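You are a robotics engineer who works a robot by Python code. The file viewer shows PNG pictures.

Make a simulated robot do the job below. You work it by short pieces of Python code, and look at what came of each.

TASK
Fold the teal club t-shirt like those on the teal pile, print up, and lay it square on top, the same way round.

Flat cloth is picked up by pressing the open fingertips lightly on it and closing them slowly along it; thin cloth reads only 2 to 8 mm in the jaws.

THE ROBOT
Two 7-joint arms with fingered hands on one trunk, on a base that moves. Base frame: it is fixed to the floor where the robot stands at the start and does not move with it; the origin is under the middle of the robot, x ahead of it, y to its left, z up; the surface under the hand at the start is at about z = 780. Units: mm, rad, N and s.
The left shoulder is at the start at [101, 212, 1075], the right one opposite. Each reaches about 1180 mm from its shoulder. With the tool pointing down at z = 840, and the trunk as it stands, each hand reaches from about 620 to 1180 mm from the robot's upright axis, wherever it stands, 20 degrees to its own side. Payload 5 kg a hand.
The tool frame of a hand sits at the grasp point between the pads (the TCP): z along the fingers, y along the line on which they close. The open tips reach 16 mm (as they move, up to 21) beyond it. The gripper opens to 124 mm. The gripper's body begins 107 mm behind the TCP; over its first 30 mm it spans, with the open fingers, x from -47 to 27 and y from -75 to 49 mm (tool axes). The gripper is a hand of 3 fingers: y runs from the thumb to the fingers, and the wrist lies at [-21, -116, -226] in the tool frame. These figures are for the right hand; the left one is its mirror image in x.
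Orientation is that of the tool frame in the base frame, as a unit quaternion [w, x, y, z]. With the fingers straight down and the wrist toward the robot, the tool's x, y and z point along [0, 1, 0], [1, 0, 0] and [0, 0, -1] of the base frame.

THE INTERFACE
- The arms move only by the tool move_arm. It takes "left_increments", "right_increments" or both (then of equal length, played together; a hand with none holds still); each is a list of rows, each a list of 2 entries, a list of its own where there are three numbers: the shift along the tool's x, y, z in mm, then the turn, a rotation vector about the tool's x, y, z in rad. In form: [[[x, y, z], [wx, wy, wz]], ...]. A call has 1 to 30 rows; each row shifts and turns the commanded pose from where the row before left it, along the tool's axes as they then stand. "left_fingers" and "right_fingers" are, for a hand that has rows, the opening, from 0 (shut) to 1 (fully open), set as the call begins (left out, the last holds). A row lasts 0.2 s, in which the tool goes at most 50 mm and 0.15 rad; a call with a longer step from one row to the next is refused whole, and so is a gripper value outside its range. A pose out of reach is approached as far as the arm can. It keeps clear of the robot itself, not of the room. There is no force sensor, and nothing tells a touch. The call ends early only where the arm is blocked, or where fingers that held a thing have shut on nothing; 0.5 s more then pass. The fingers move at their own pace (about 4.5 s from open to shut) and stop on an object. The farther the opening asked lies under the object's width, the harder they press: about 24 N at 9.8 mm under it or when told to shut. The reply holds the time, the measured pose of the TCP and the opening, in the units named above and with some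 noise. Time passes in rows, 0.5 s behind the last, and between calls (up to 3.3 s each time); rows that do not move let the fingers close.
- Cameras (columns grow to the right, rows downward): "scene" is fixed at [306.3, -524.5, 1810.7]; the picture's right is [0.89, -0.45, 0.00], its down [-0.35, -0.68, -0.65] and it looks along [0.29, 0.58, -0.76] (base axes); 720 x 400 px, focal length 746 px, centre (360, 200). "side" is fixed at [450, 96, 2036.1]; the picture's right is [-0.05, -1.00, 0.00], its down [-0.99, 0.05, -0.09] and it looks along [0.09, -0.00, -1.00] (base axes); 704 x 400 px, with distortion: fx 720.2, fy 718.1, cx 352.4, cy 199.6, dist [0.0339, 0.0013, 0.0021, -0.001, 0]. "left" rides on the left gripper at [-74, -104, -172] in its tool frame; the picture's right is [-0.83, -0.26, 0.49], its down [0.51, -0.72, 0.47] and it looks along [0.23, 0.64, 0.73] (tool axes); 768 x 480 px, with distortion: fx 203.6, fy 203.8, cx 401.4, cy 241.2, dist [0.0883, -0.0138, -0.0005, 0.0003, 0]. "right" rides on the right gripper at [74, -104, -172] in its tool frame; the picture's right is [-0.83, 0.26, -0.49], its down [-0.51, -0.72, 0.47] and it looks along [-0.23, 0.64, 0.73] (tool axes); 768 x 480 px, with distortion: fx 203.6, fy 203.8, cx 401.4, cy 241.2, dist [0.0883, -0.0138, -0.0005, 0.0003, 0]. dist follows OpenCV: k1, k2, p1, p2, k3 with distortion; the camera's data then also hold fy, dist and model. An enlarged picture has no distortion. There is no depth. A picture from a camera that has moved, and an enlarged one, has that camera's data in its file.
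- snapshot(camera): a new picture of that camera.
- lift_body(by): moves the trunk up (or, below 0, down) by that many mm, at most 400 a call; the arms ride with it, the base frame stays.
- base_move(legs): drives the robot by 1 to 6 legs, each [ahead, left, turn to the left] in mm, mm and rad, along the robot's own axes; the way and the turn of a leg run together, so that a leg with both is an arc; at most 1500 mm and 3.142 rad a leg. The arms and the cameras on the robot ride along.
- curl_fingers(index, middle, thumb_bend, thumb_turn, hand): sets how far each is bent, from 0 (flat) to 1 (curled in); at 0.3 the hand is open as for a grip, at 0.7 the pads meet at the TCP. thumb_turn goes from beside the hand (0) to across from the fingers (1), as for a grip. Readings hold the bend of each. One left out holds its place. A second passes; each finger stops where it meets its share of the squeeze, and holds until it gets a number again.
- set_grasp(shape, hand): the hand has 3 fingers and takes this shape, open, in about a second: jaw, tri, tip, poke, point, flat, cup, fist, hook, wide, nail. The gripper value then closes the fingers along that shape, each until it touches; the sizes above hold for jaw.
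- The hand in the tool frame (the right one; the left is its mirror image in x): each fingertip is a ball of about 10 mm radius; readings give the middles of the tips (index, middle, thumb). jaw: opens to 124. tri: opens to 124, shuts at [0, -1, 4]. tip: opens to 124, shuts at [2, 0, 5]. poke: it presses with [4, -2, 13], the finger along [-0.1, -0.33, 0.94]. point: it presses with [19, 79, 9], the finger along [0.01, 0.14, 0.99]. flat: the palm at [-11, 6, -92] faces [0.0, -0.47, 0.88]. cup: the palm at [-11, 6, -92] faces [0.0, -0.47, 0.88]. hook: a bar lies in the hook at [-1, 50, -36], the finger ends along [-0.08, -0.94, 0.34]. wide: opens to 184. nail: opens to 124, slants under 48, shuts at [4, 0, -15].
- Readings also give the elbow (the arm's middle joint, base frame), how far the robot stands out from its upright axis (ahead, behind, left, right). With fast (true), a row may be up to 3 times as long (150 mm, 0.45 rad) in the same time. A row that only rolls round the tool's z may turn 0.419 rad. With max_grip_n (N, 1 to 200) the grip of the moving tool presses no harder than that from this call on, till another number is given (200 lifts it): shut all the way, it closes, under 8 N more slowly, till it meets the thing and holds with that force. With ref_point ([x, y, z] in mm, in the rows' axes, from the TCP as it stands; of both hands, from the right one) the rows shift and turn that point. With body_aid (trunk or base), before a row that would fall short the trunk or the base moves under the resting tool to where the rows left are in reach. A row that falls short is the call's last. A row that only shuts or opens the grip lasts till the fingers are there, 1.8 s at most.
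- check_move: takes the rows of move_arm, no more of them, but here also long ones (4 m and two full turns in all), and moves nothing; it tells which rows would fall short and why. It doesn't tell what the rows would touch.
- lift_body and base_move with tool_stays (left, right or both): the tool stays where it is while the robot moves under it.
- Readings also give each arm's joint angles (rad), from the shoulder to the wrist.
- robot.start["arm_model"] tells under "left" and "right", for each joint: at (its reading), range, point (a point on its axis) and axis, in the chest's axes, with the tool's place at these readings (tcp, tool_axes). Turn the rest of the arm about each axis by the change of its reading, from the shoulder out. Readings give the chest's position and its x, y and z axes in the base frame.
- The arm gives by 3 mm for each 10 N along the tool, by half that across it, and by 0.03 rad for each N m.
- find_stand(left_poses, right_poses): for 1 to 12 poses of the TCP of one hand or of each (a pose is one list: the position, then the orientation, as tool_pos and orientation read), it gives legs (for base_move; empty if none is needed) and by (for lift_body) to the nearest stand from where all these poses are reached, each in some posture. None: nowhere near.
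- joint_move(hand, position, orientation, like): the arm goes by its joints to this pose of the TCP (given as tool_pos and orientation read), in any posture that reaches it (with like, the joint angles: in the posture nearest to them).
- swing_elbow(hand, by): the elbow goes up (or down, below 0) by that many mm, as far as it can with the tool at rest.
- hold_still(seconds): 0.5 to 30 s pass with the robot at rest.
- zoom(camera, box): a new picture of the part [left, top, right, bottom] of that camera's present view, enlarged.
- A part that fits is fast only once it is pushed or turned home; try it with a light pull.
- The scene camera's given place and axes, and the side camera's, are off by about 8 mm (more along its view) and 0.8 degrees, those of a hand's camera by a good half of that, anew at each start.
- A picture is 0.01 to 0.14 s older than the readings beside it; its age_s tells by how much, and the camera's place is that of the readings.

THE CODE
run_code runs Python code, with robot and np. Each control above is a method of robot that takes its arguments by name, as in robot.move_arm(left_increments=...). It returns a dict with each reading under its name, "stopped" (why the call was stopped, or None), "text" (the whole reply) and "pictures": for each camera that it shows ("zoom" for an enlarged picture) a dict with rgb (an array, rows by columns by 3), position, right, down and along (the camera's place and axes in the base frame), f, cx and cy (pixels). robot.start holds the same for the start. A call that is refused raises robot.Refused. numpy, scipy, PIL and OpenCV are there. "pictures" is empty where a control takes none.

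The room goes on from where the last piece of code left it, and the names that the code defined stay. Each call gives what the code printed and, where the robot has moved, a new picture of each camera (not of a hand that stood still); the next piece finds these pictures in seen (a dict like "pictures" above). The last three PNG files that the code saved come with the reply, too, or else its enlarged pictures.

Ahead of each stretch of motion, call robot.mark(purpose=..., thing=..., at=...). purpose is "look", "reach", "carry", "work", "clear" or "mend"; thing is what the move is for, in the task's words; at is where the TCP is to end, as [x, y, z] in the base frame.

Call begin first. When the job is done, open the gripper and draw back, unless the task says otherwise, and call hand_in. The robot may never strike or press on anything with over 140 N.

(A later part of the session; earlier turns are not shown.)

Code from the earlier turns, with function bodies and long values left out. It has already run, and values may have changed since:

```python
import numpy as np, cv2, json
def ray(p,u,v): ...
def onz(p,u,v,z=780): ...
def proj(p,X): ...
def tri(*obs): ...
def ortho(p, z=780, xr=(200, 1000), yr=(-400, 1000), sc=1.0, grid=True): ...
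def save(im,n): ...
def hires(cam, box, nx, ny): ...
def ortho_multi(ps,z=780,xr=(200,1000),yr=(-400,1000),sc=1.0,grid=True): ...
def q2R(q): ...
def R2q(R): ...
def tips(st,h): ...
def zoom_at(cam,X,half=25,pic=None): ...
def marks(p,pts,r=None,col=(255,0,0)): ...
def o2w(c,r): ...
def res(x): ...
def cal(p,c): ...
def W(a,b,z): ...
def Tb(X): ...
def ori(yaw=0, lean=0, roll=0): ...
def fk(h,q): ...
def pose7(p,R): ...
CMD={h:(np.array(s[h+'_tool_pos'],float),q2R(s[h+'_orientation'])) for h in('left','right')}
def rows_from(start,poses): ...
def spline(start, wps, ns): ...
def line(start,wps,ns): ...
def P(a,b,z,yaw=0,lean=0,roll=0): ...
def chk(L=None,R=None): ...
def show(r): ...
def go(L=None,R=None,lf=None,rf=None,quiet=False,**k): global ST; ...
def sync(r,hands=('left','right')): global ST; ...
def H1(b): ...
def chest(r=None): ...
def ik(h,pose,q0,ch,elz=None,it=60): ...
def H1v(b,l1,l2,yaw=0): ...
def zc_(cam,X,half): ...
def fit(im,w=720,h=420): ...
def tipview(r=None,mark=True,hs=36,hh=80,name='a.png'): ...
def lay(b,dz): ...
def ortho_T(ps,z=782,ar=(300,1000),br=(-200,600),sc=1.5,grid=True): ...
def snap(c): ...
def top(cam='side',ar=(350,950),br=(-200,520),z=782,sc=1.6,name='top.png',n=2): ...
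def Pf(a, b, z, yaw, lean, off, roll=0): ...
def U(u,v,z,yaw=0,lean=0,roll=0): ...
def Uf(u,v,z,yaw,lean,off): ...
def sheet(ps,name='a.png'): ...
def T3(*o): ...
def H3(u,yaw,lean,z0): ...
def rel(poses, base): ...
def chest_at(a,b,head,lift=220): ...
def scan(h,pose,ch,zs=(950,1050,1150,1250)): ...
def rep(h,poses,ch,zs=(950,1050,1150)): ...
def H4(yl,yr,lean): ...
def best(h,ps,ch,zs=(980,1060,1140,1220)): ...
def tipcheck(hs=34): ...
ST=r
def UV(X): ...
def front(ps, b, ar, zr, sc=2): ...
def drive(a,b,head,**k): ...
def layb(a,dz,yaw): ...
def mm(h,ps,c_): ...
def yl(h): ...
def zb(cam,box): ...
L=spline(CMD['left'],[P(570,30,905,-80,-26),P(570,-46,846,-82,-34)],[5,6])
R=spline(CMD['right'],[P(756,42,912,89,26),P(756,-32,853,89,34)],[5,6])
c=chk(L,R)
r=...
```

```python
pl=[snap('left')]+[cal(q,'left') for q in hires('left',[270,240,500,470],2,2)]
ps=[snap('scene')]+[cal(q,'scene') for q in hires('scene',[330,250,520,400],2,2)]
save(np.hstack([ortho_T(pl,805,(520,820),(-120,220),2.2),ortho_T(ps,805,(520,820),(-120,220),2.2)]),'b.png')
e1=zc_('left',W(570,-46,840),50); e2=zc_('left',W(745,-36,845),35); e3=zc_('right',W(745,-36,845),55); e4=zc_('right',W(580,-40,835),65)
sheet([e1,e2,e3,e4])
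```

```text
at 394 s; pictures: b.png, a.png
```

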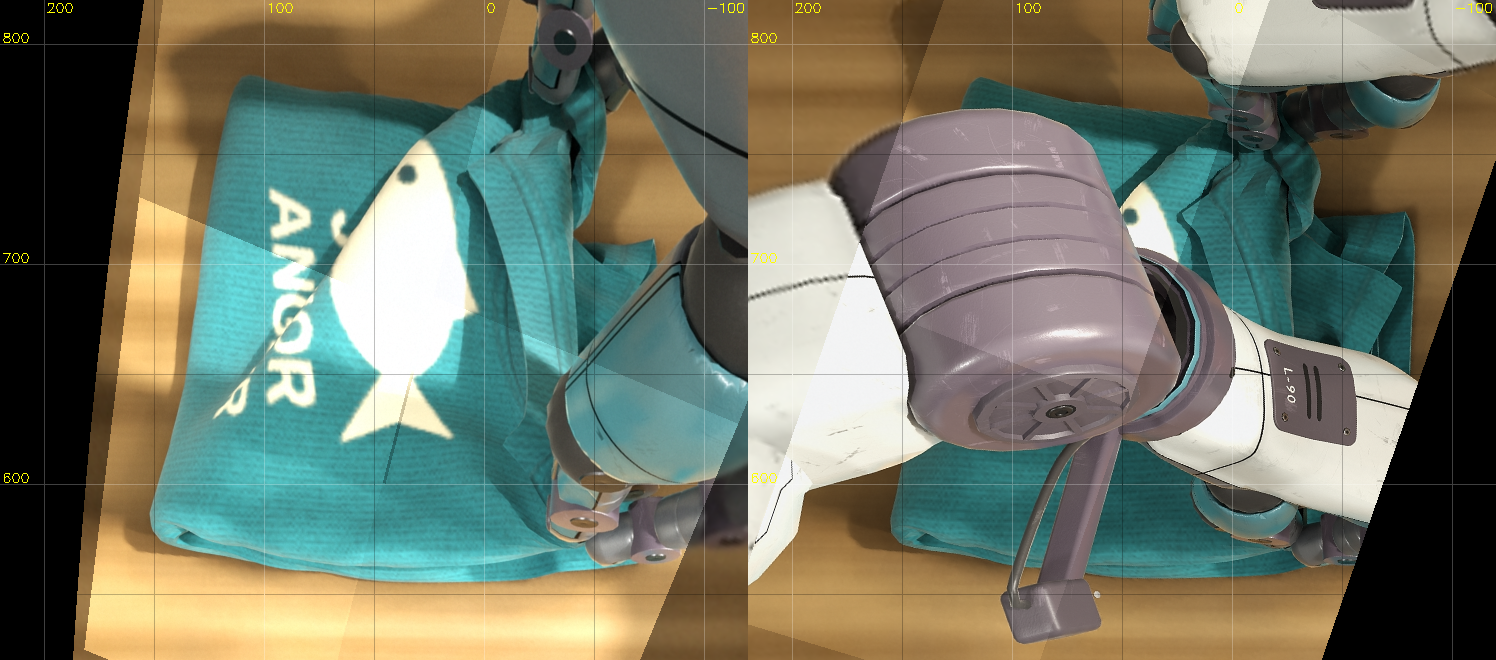

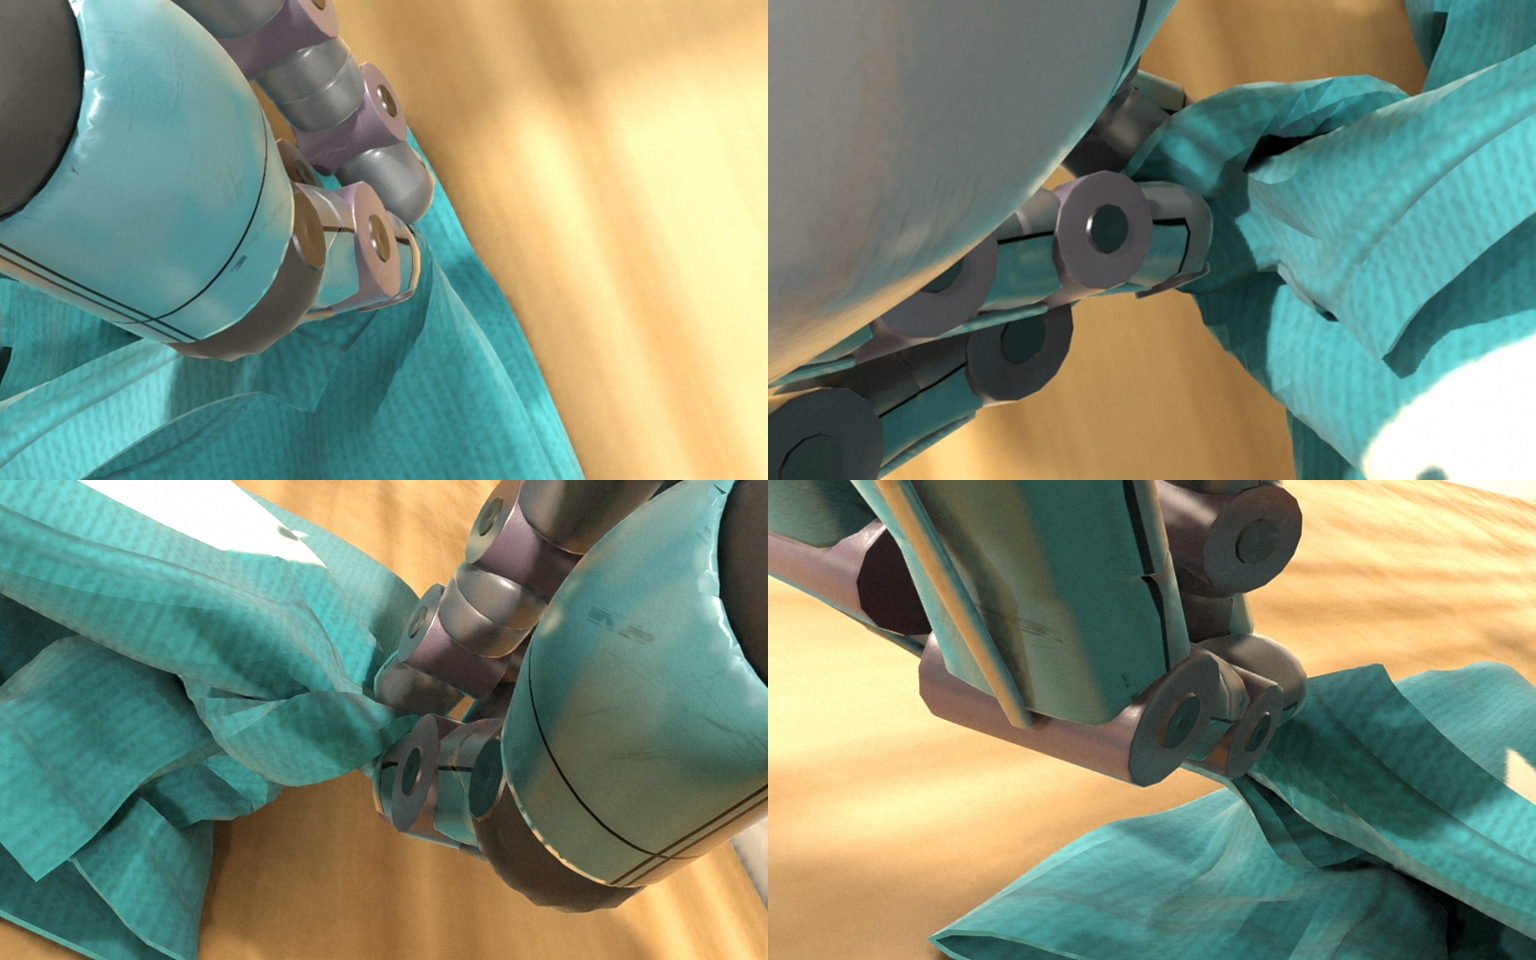

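```python
robot.mark(purpose='work',thing='collar half of the teal t-shirt',at=W(757,-24,830).tolist())
L=spline(CMD['left'],[P(568,-70,822,-82,-34)],[5])
R=spline(CMD['right'],[P(757,-24,830,89,34)],[5])
c=chk(L,R)
def look3(z=800,br=(-130,200),ar=(520,820)):
    pl=[snap('left')]+[cal(q,'left') for q in hires('left',[270,240,520,480],2,2)]
    ps=[snap('scene')]+[cal(q,'scene') for q in hires('scene',[330,250,520,400],2,2)]
    save(np.hstack([ortho_T(pl,z,ar,br,2.2),ortho_T(ps,z,ar,br,2.2)]),'b.png')
if 'every row is in reach' in c['text']:
    r=go(L,R); seen=r['pictures']
    sheet([zc_('left',W(620,20,810),120),zc_('right',W(680,20,810),125),zc_('scene',W(650,40,810),75),zc_('side',W(680,50,810),80)])
    look3()
```

```text
every row is in reach
left fingertips at the last pose, as now bent (base frame): [[544.0, -157.0, 811.0], [568.0, -149.0, 818.0], [553.0, -147.0, 821.0]]
right fingertips at the last pose, as now bent (base frame): [[740.0, -127.0, 828.0], [761.0, -134.0, 828.0], [745.0, -145.0, 818.0]]
left tcp [568.7 -70.5 821.4] err [ 0.7 -0.5 -0.6] [-0.    0.   -0.01] w 0.0 elb [ 391.  288. 1158.] 
   tips [[-8.7, 11.3, 4.1], [15.2, 0.5, 4.5], [0.1, -3.7, 3.1]] bend [0.69, 0.72, 0.7, 1.0] q [1.667, -0.068, -1.696, 1.304, 1.332, -1.344, -0.262]
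right tcp [757.2 -24.  829.8] err [ 0.2  0.  -0.2] [-0. -0. -0.] w 0.0 elb [ 379. -411. 1065.] 
   tips [[6.9, 1.2, 3.7], [-15.1, -1.4, 2.3], [-0.6, -18.2, 3.6]] bend [0.7, 0.73, 0.65, 1.0] q [1.196, 0.792, -0.993, 1.119, 2.429, -1.042, -1.642]
t 396.1 stopped None base [-67.2, 33.6, 0.1] chest [-28.6, 38.3, 1302.7] [0.9241, 0.0944, -0.3704] out [830.0, 260.0, 280.0, 620.0]
at 396 s; pictures: scene, right, left, side, a.png, b.png
```

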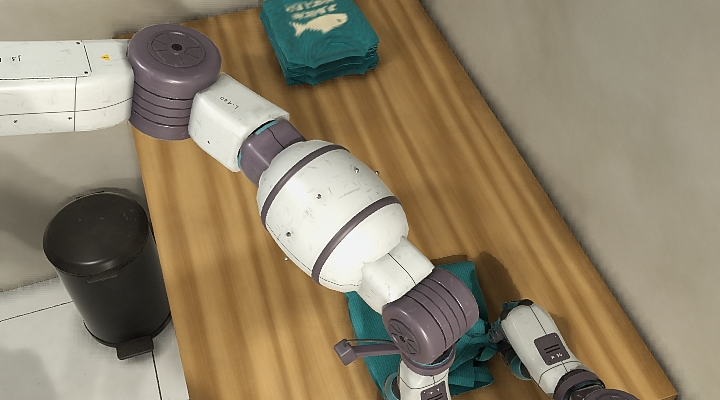

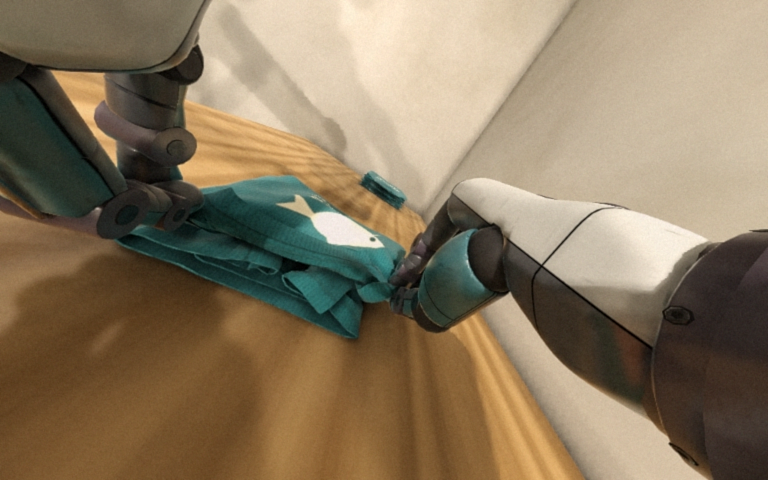

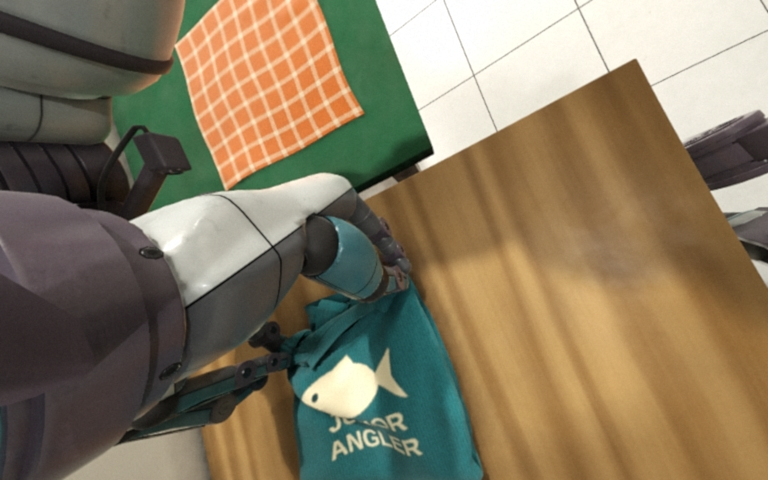

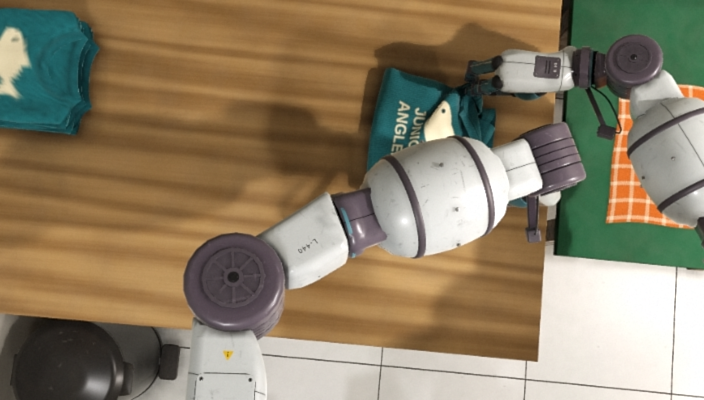

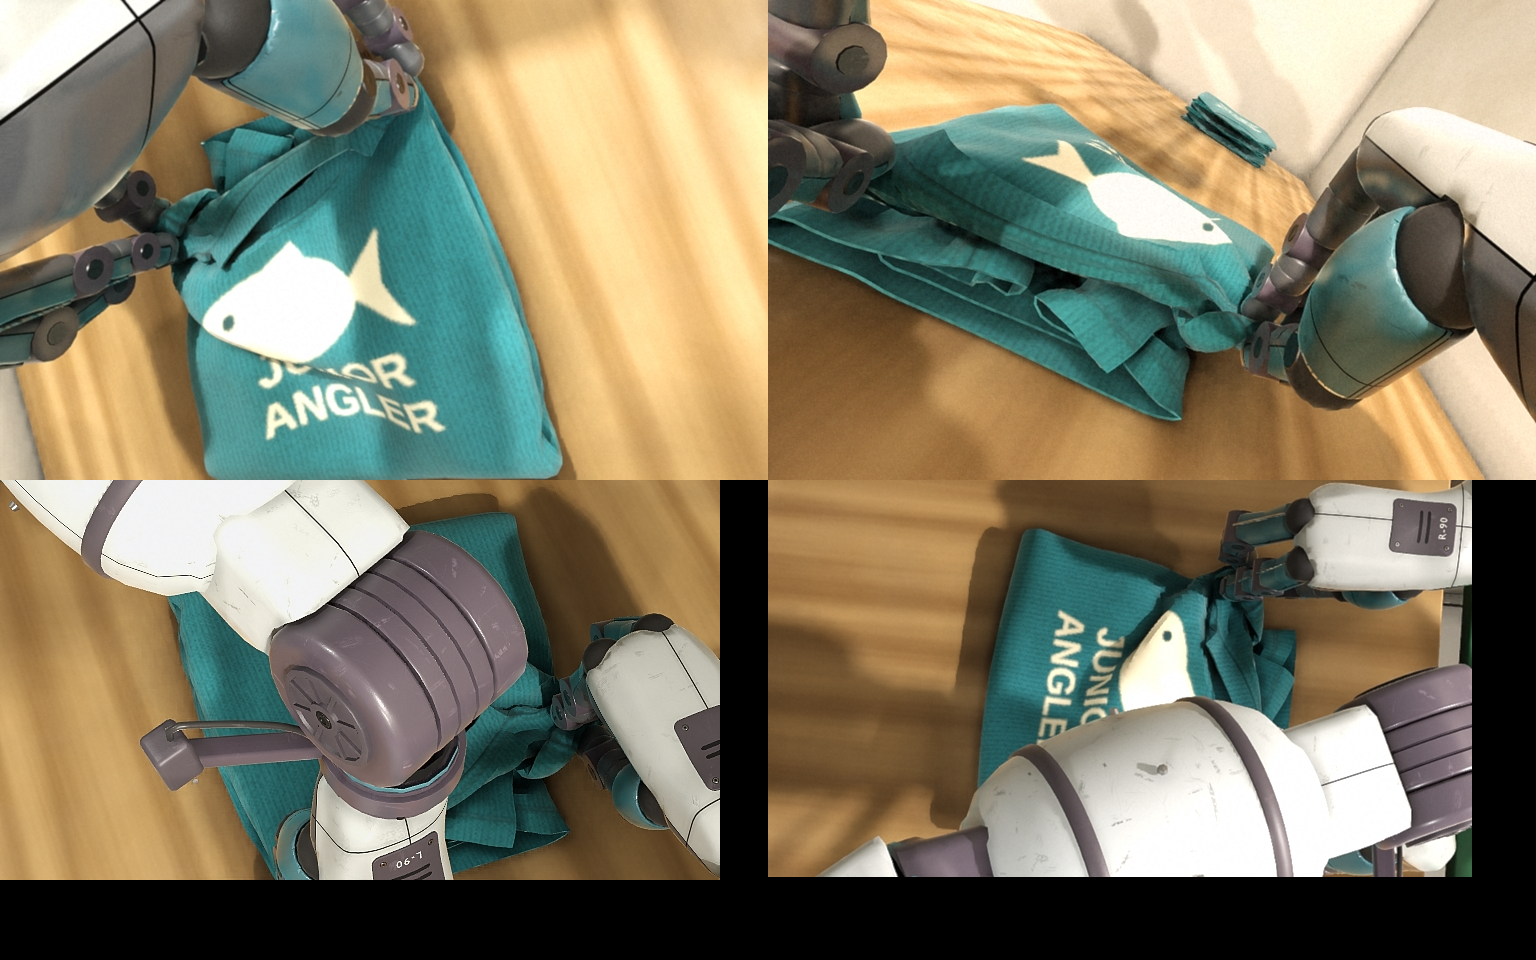

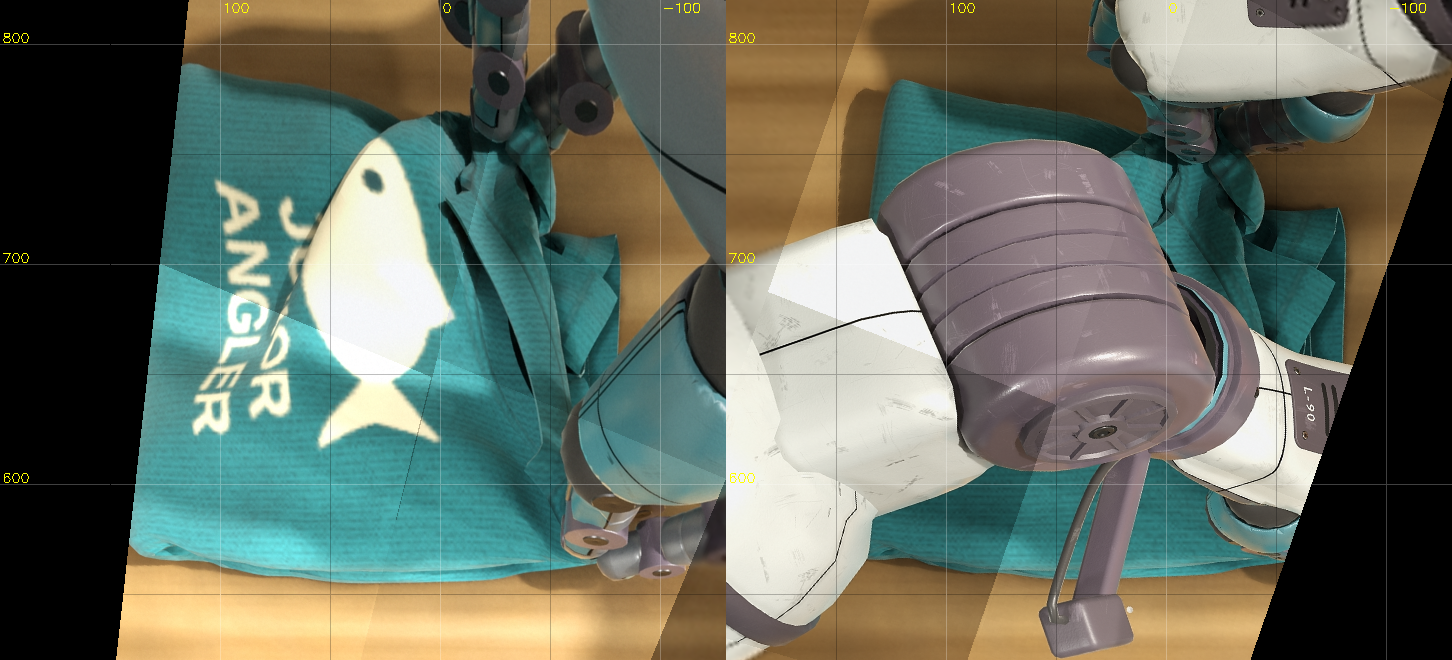

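```python
robot.mark(purpose='work',thing='collar of the teal t-shirt',at=W(757,-24,826).tolist())
L=spline(CMD['left'],[P(569,-68,820,-82,-22)],[7])
R=spline(CMD['right'],[P(757,-27,828,89,24)],[7])
r=go(L,R,lf=0.3,rf=0.3); seen=r['pictures']
sheet([zc_('left',W(640,-20,810),100),zc_('right',W(680,-20,810),125),zc_('scene',W(680,-10,810),50),zc_('side',W(700,-10,810),55)])
look3()
```

```text
left tcp [569.7 -68.6 819.2] err [ 0.7 -0.6 -0.8] [-0.  0. -0.] w 36.7 elb [ 368.  340. 1118.] 
   tips [[-8.0, 28.8, 4.2], [16.3, 27.4, 5.0], [0.8, -29.4, 4.2]] bend [0.58, 0.58, 0.58, 1.0] q [1.571, 0.051, -1.569, 1.408, 1.276, -1.243, -0.316]
right tcp [757.  -26.8 828.1] err [-0.   0.2  0.1] [-0. -0.  0.] w 37.4 elb [ 390. -418. 1090.] 
   tips [[9.5, 27.2, 5.3], [-14.5, 29.6, 4.3], [-0.1, -29.8, 4.3]] bend [0.58, 0.58, 0.58, 1.0] q [1.272, 0.822, -1.093, 1.187, 2.278, -0.984, -1.485]
t 398.1 stopped None base [-67.2, 33.6, 0.1] chest [-28.7, 38.4, 1303.0] [0.9244, 0.0944, -0.3696] out [830.0, 260.0, 290.0, 630.0]
at 400 s; pictures: scene, right, left, side, a.png, b.png
```

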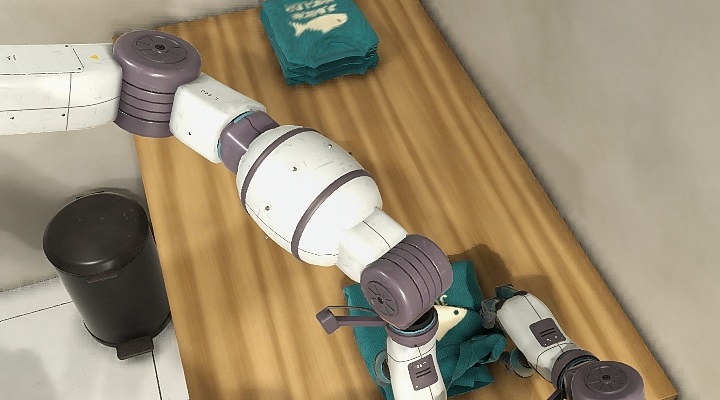

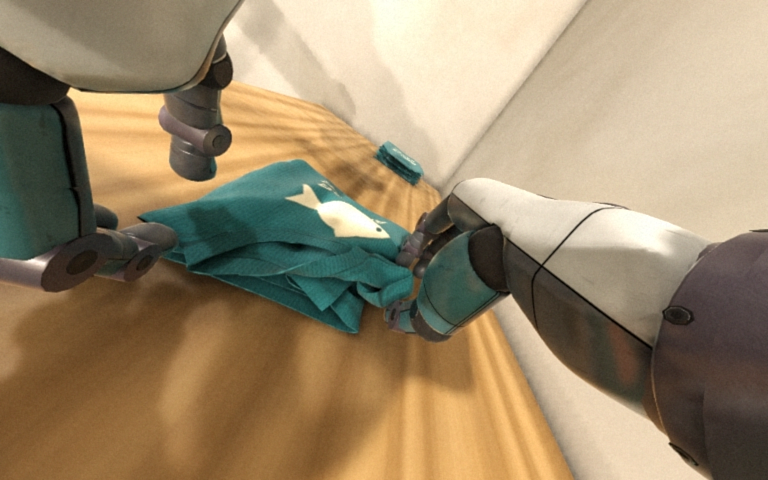

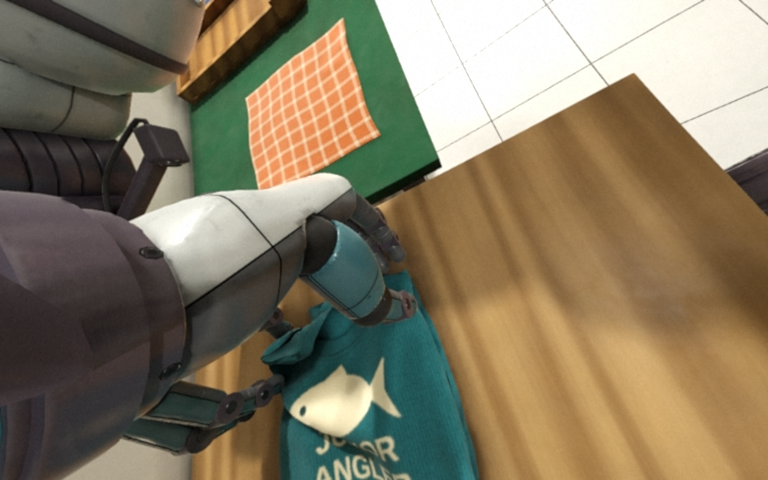

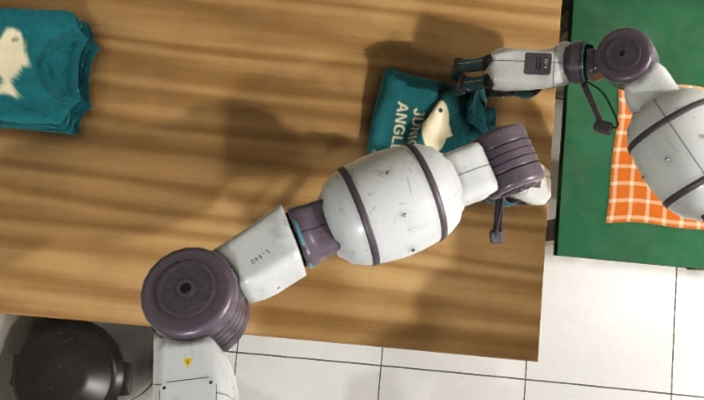

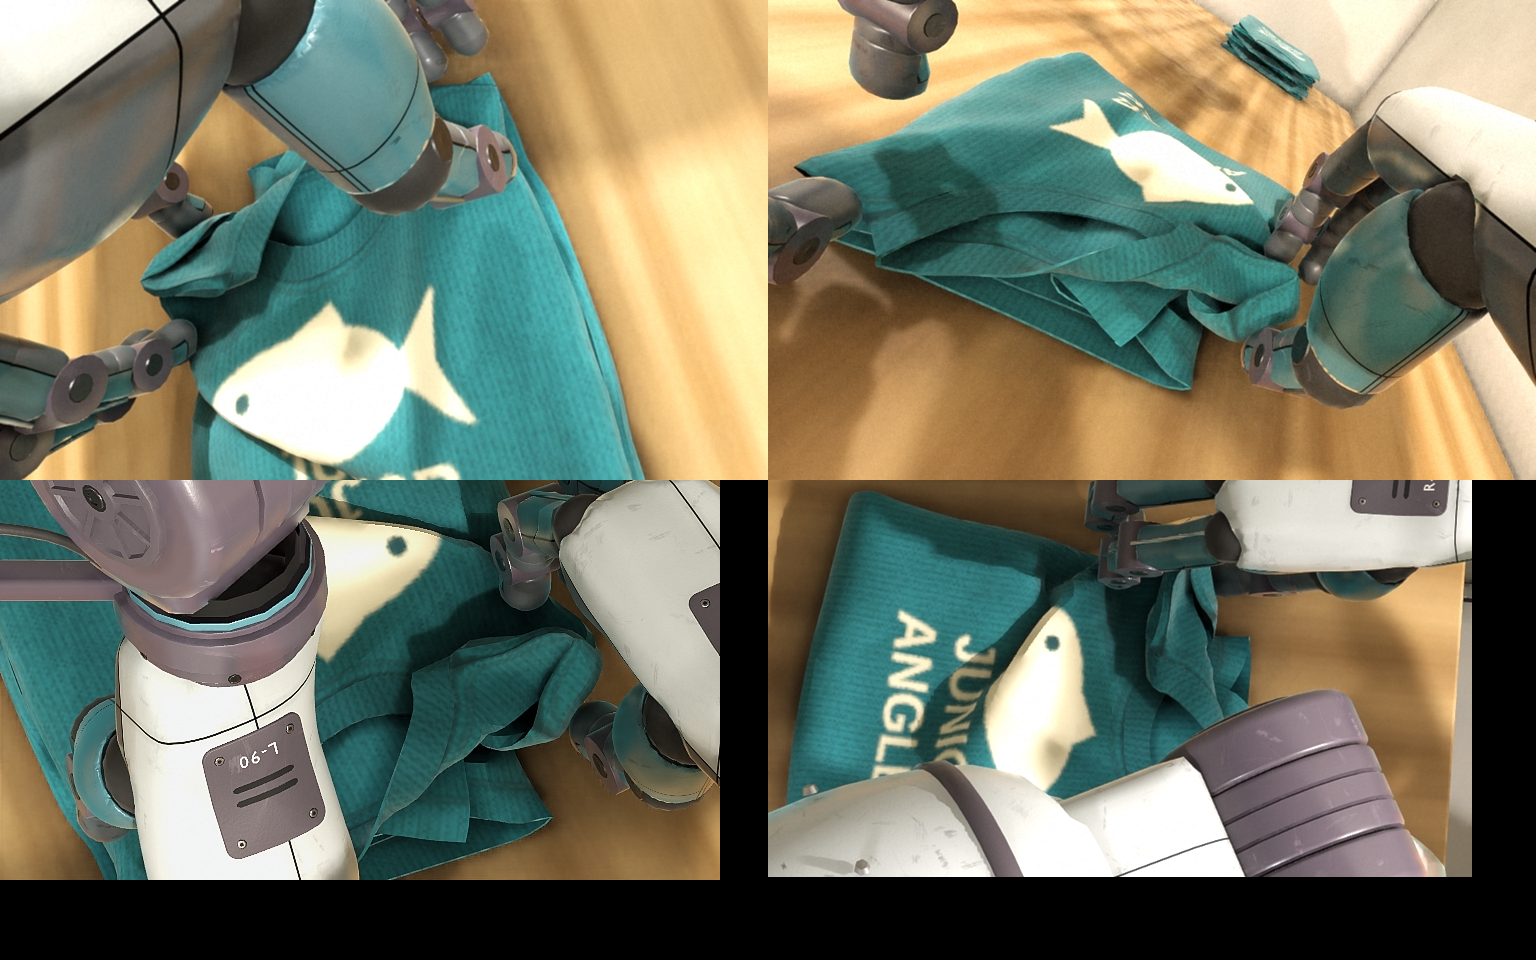

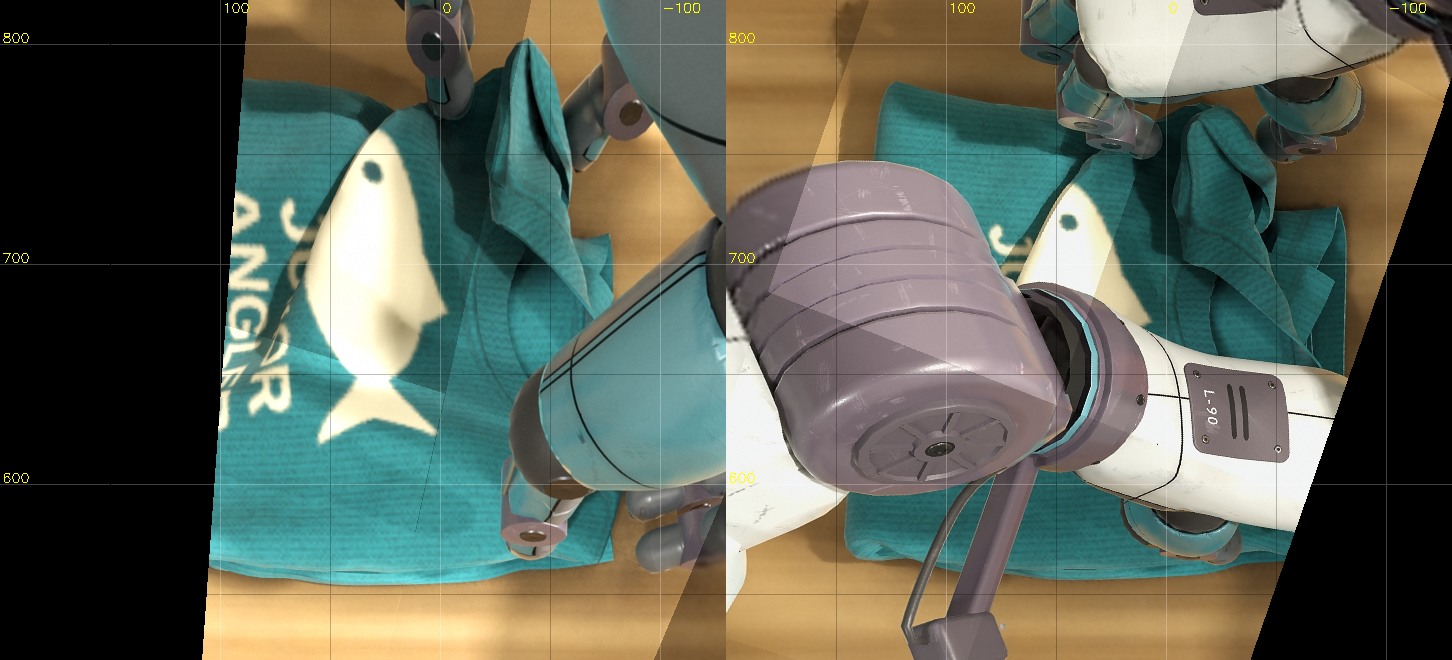

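```python
e1=zc_('left',W(745,-35,820),35); e2=zc_('scene',W(745,-35,820),28); e3=zc_('right',W(735,-35,815),60); e4=zc_('side',W(745,-35,820),30)
sheet([e1,e2,e3,e4])
import time
t0=time.time()
for st in [(-71,24,14),(-60,60,25),(-40,100,30),(0,110,35),(0,150,35),(60,110,52),(30,200,40)]:
    c_=chest_at(*st)
    print(st,'L',[mm('left',p,c_) for p in [P(595,125,800,55,18),P(640,400,815,55,18),P(650,600,850,55,18),P(650,770,915,55,18),P(650,860,860,55,18)]],
      'R',[mm('right',p,c_) for p in [P(760,110,805,88,18),P(790,400,820,88,18),P(795,600,855,88,18),P(795,770,920,88,18),P(795,860,865,88,18)]])
print(time.time()-t0)
```

```text
(-71, 24, 14) L [(0.27, 6), (0.44, 3), (0.66, 6), (0.87, 6), (1.12, 6)] R [(0.9, 2), (0.32, 2), (-1.0, 0), (-1.0, 0), (-1.0, 0)]
(-60, 60, 25) L [(0.15, 6), (0.42, 3), (0.63, 6), (0.83, 6), (1.07, 3)] R [(0.96, 6), (0.84, 2), (-1.0, 0), (-1.0, 0), (-1.0, 0)]
(-40, 100, 30) L [(0.1, 2), (0.41, 3), (0.58, 6), (0.77, 6), (1.01, 6)] R [(0.95, 6), (0.99, 5), (0.63, 2), (-1.0, 0), (-1.0, 0)]
(0, 110, 35) L [(0.02, 2), (0.4, 3), (0.55, 6), (0.75, 6), (0.98, 3)] R [(0.88, 4), (1.1, 4), (0.87, 2), (0.4, 4), (-1.0, 0)]
(0, 150, 35) L [(-1.0, 0), (0.36, 2), (0.52, 3), (0.72, 3), (0.91, 6)] R [(0.89, 4), (1.05, 4), (0.96, 2), (0.61, 2), (-1.0, 0)]
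(60, 110, 52) L [(-1.0, 0), (0.3, 2), (0.59, 6), (0.75, 2), (0.74, 2)] R [(0.65, 4), (0.77, 4), (1.02, 4), (1.05, 2), (0.65, 4)]
(30, 200, 40) L [(-1.0, 0), (0.22, 6), (0.49, 6), (0.59, 6), (0.77, 6)] R [(0.81, 4), (0.87, 4), (1.08, 4), (0.93, 2), (0.65, 2)]
2.1222944259643555
at 400 s; pictures: a.png
```

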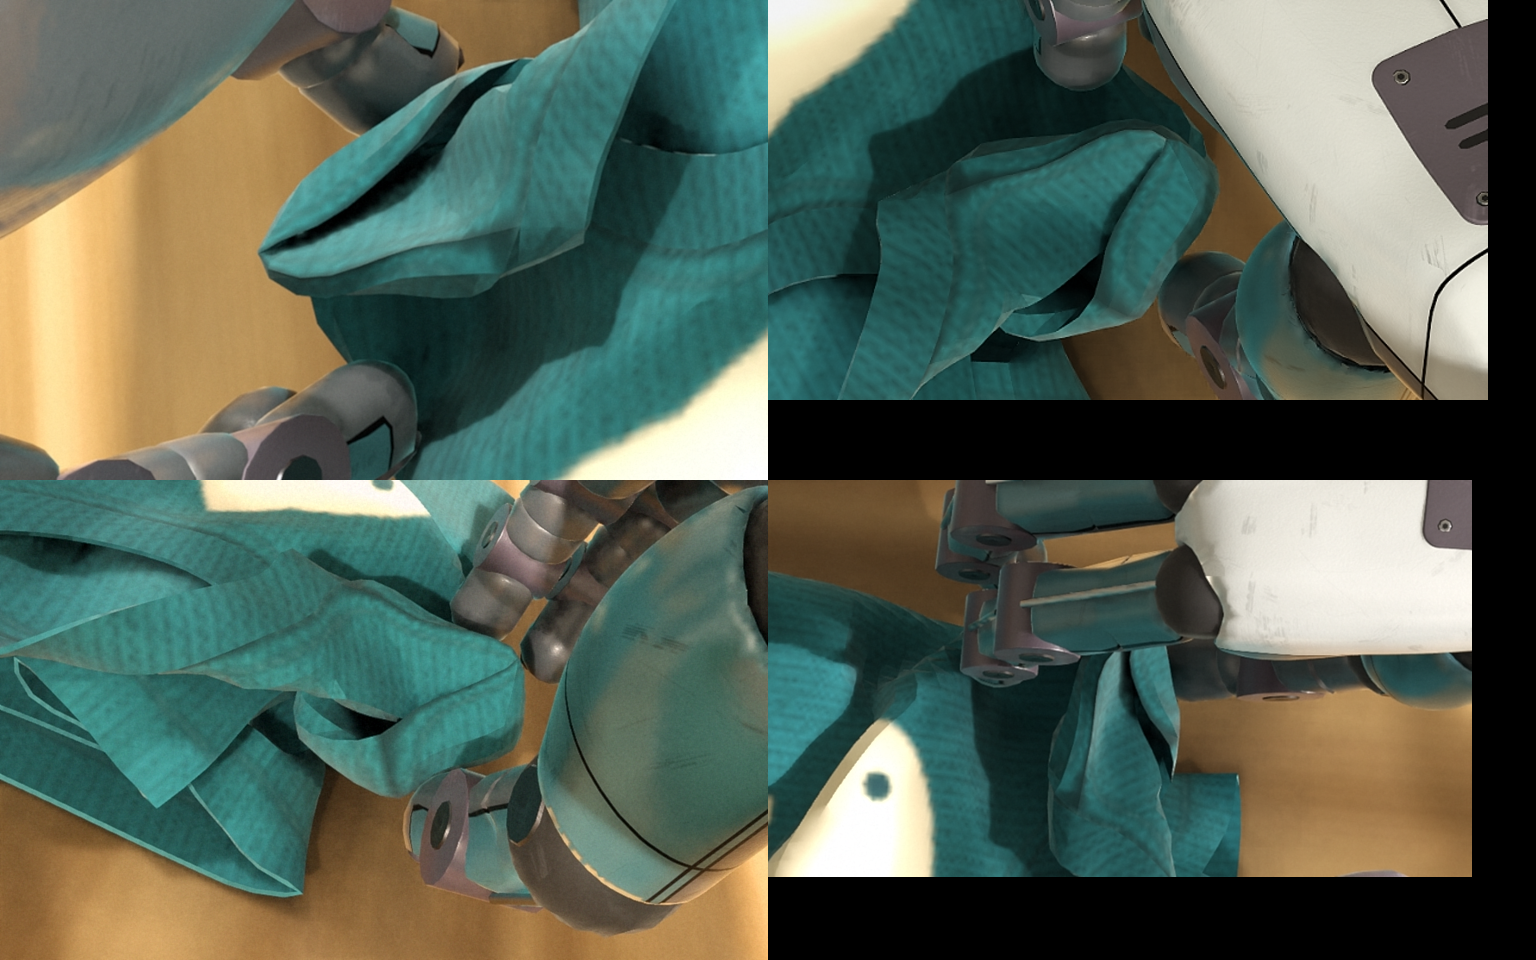

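```python
T3((e1,262,252),(e2,400,140),(e3,515,175))
T3((e1,585,238),(e2,110,203),(e3,293,68))
T3((e2,322,15),(e3,383,6),(e4,108,306)) if False else None
T3((e3,383,5),(e4,108,306))
print(Tb(tips(ST,'right')[0]),Tb(tips(ST,'right')[1]),Tb(tips(ST,'right')[2]))
T3((e3,301,412),(e4,472,294))
```

```text
[745.98 -37.86 847.41] [array([-38.6,  28.6]), array([-4.5,  9.6]), array([-15.3,   9.7])]
[691.53 -24.39 834.47] [array([-30.1,  26.4]), array([3.5, 0.9]), array([-24.1,   6.8])]
[709.51  29.17 838.38] [array([-7.2, -2.5]), array([ 1.1, -8.5])]
[747.97   0.35 834.41] [771.99   1.68 836.31] [756.59 -52.23 811.96]
[729.97 -71.14 796.63] [array([-4.7, -1.7]), array([ 0.7, -3.8])]
at 400 s; pictures: none, as the robot has not moved
```

```python
ix=[9.5,27.5,5]
robot.mark(purpose='work',thing='far shoulder of the teal t-shirt',at=W(750,-148,850).tolist())
R=spline(CMD['right'],[Pf(741,-8,831,89,17,ix),Pf(738,-32,825,89,10,ix),Pf(738,-64,815,89,5,ix),Pf(738,-104,810,89,4,ix),Pf(740,-120,850,89,6,ix)],[2,3,4,4,3])
L=spline(CMD['left'],[P(565,-60,855,-76,-18),P(550,100,880,-5,4)],[3,13])
c=chk(L,R)
if 'every row is in reach' in c['text']:
    r=go(L,R); seen=r['pictures']
    sheet([zc_('left',W(680,-20,810),100),zc_('right',W(680,-20,810),125),zc_('scene',W(680,10,810),70),zc_('side',W(680,20,810),80)])
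    top(ar=(480,860),br=(-180,300),z=800,sc=2.2,name='t.png')
```

```text
every row is in reach
left fingertips at the last pose, as now bent (base frame): [[586.0, 6.0, 876.0], [590.0, 29.0, 876.0], [530.0, 27.0, 873.0]]
right fingertips at the last pose, as now bent (base frame): [[716.0, -224.0, 851.0], [740.0, -227.0, 851.0], [716.0, -282.0, 846.0]]
left tcp [550.6  99.8 879.1] err [ 0.6 -0.2 -0.9] [-0. -0. -0.] w 36.7 elb [ 234.  532. 1057.] 
   tips [[-8.0, 28.8, 4.2], [16.3, 27.4, 5.0], [0.8, -29.4, 4.2]] bend [0.58, 0.58, 0.58, 1.0] q [1.353, 0.518, -1.374, 2.054, 0.414, -1.379, 1.138]
right tcp [ 749.2 -147.7  852.4] err [0.2 0.3 0.3] [ 0.  0. -0.] w 37.4 elb [ 378. -475. 1158.] 
   tips [[9.5, 27.2, 5.3], [-14.5, 29.6, 4.3], [-0.1, -29.8, 4.3]] bend [0.58, 0.58, 0.58, 1.0] q [1.424, 0.99, -1.244, 1.299, 2.056, -1.061, -1.285]
t 404.2 stopped None base [-67.2, 33.7, 0.1] chest [-27.9, 38.3, 1302.2] [0.9237, 0.0944, -0.3713] out [800.0, 260.0, 500.0, 680.0]
at 404 s; pictures: scene, right, left, side, a.png, t.png
```

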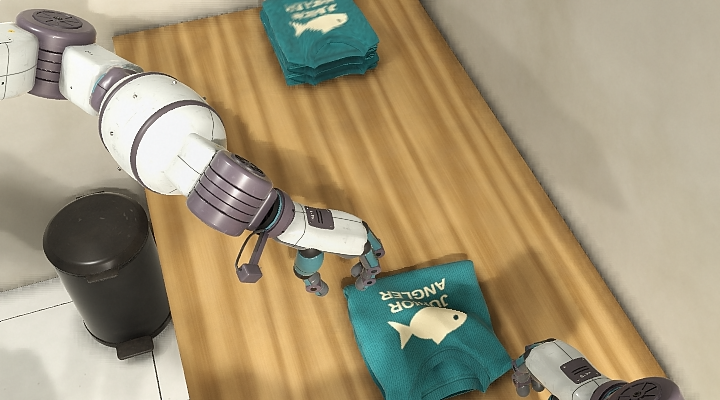

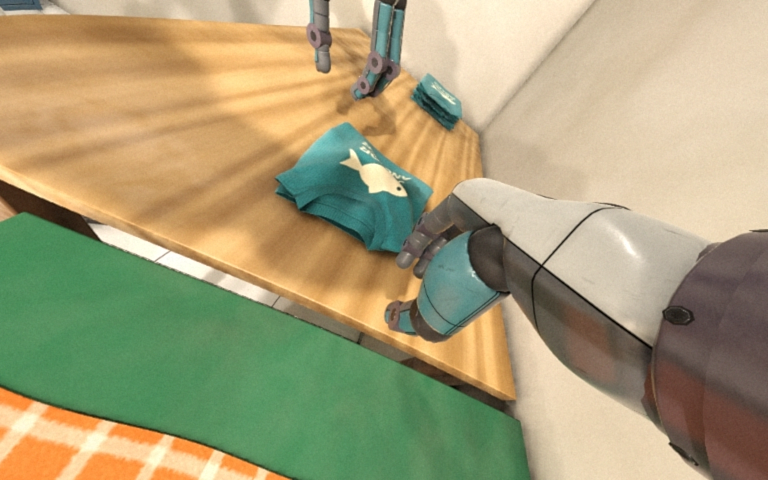

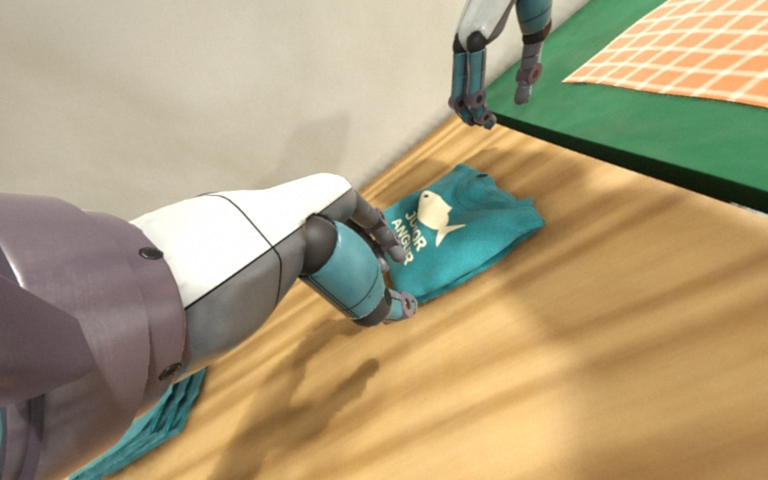

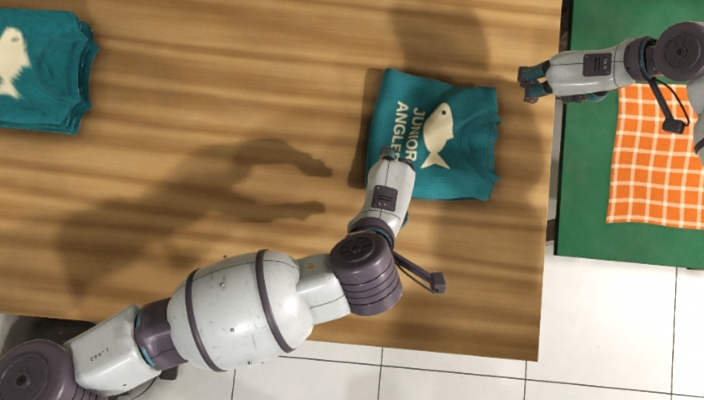

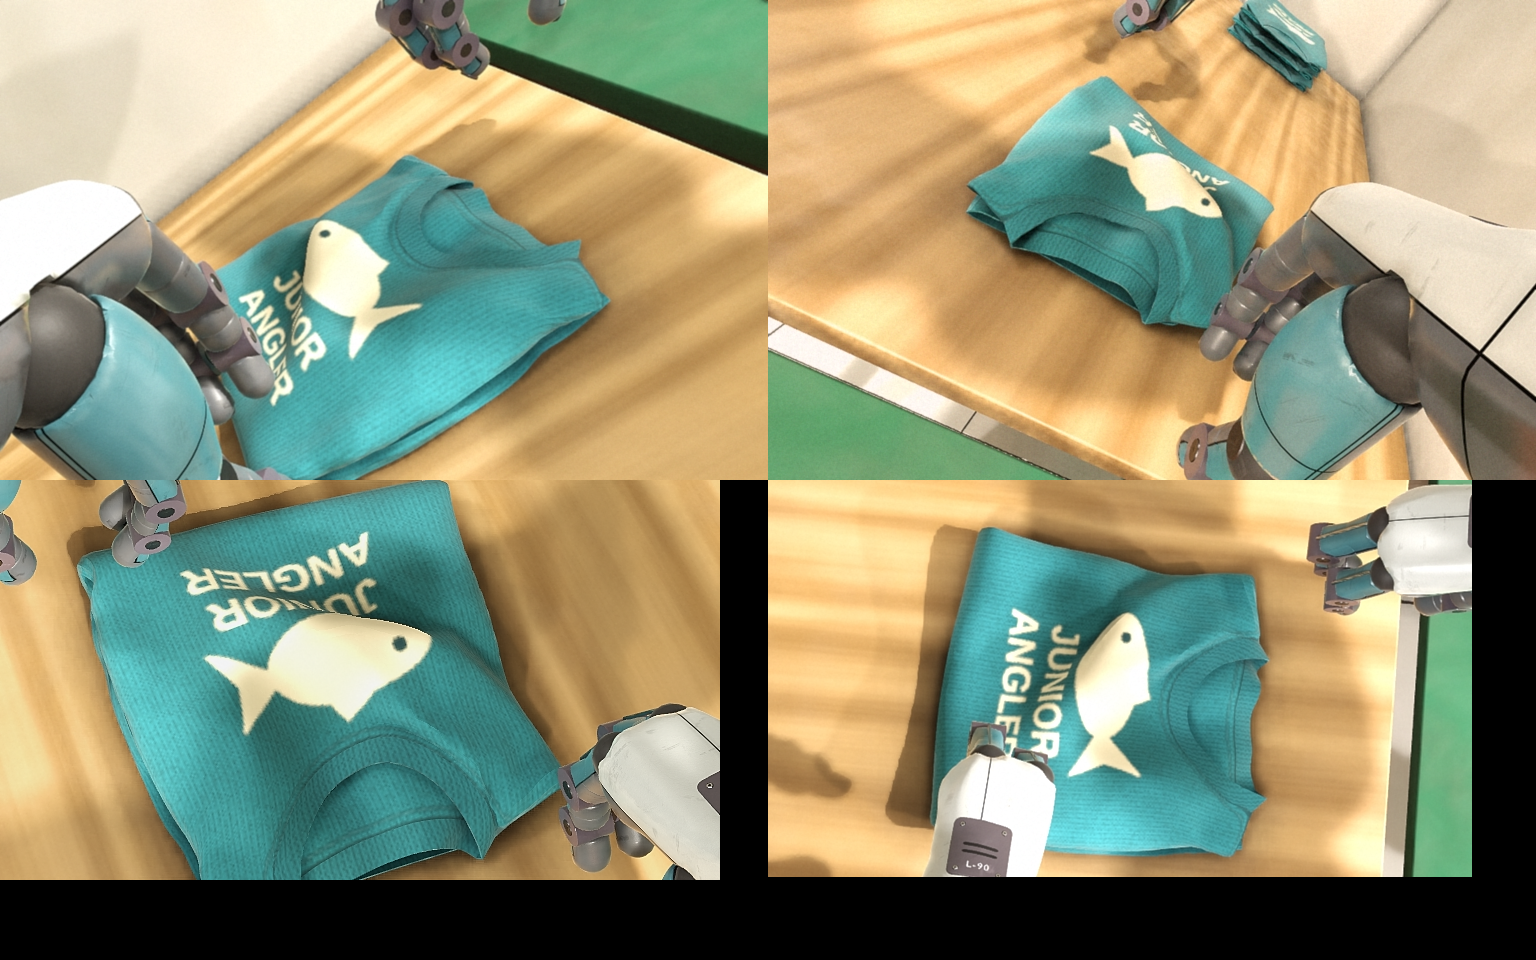

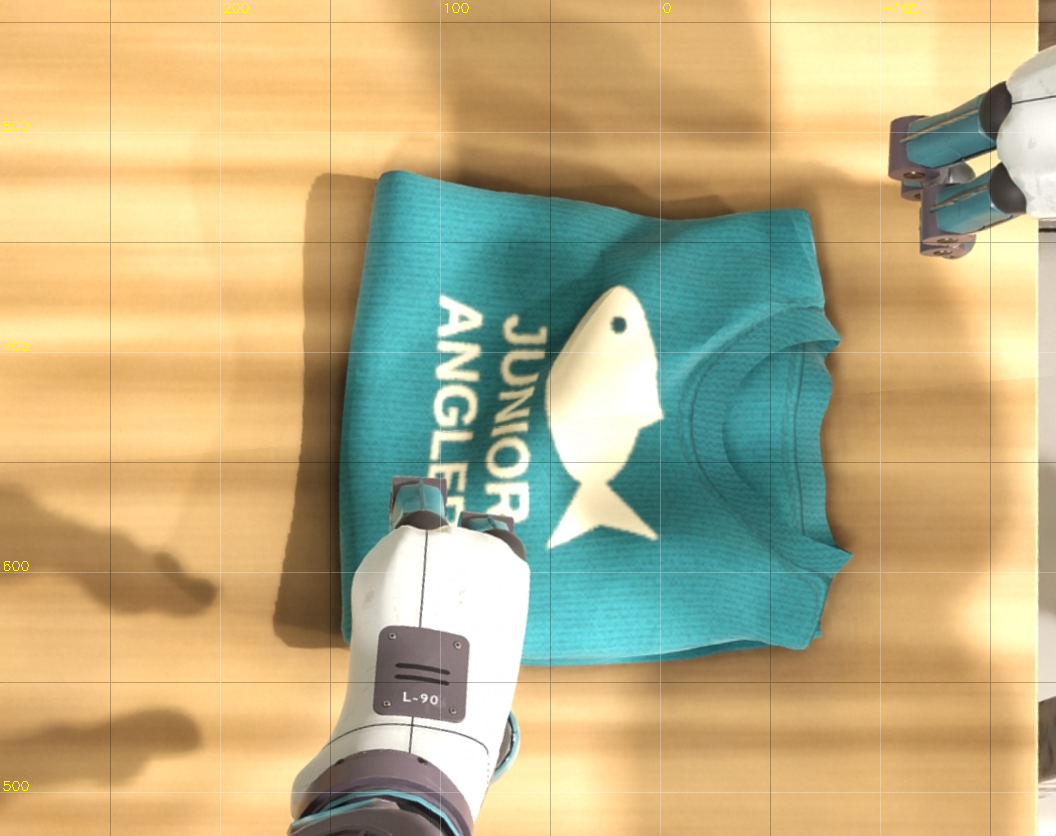

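```python
e1=zc_('scene',W(675,30,810),72); e2=zc_('side',W(675,30,810),72); e3=zc_('left',W(675,30,810),95); e4=zc_('right',W(675,30,810),85)
sheet([e1,e2,e3,e4])
p1=zc_('scene',W(722,760,830),55); p2=zc_('side',W(722,700,830),70); p3=zc_('right',W(722,760,820),38)
sheet([p1,p2,p3],'b.png')
```

```text
at 404 s; pictures: a.png, b.png
```

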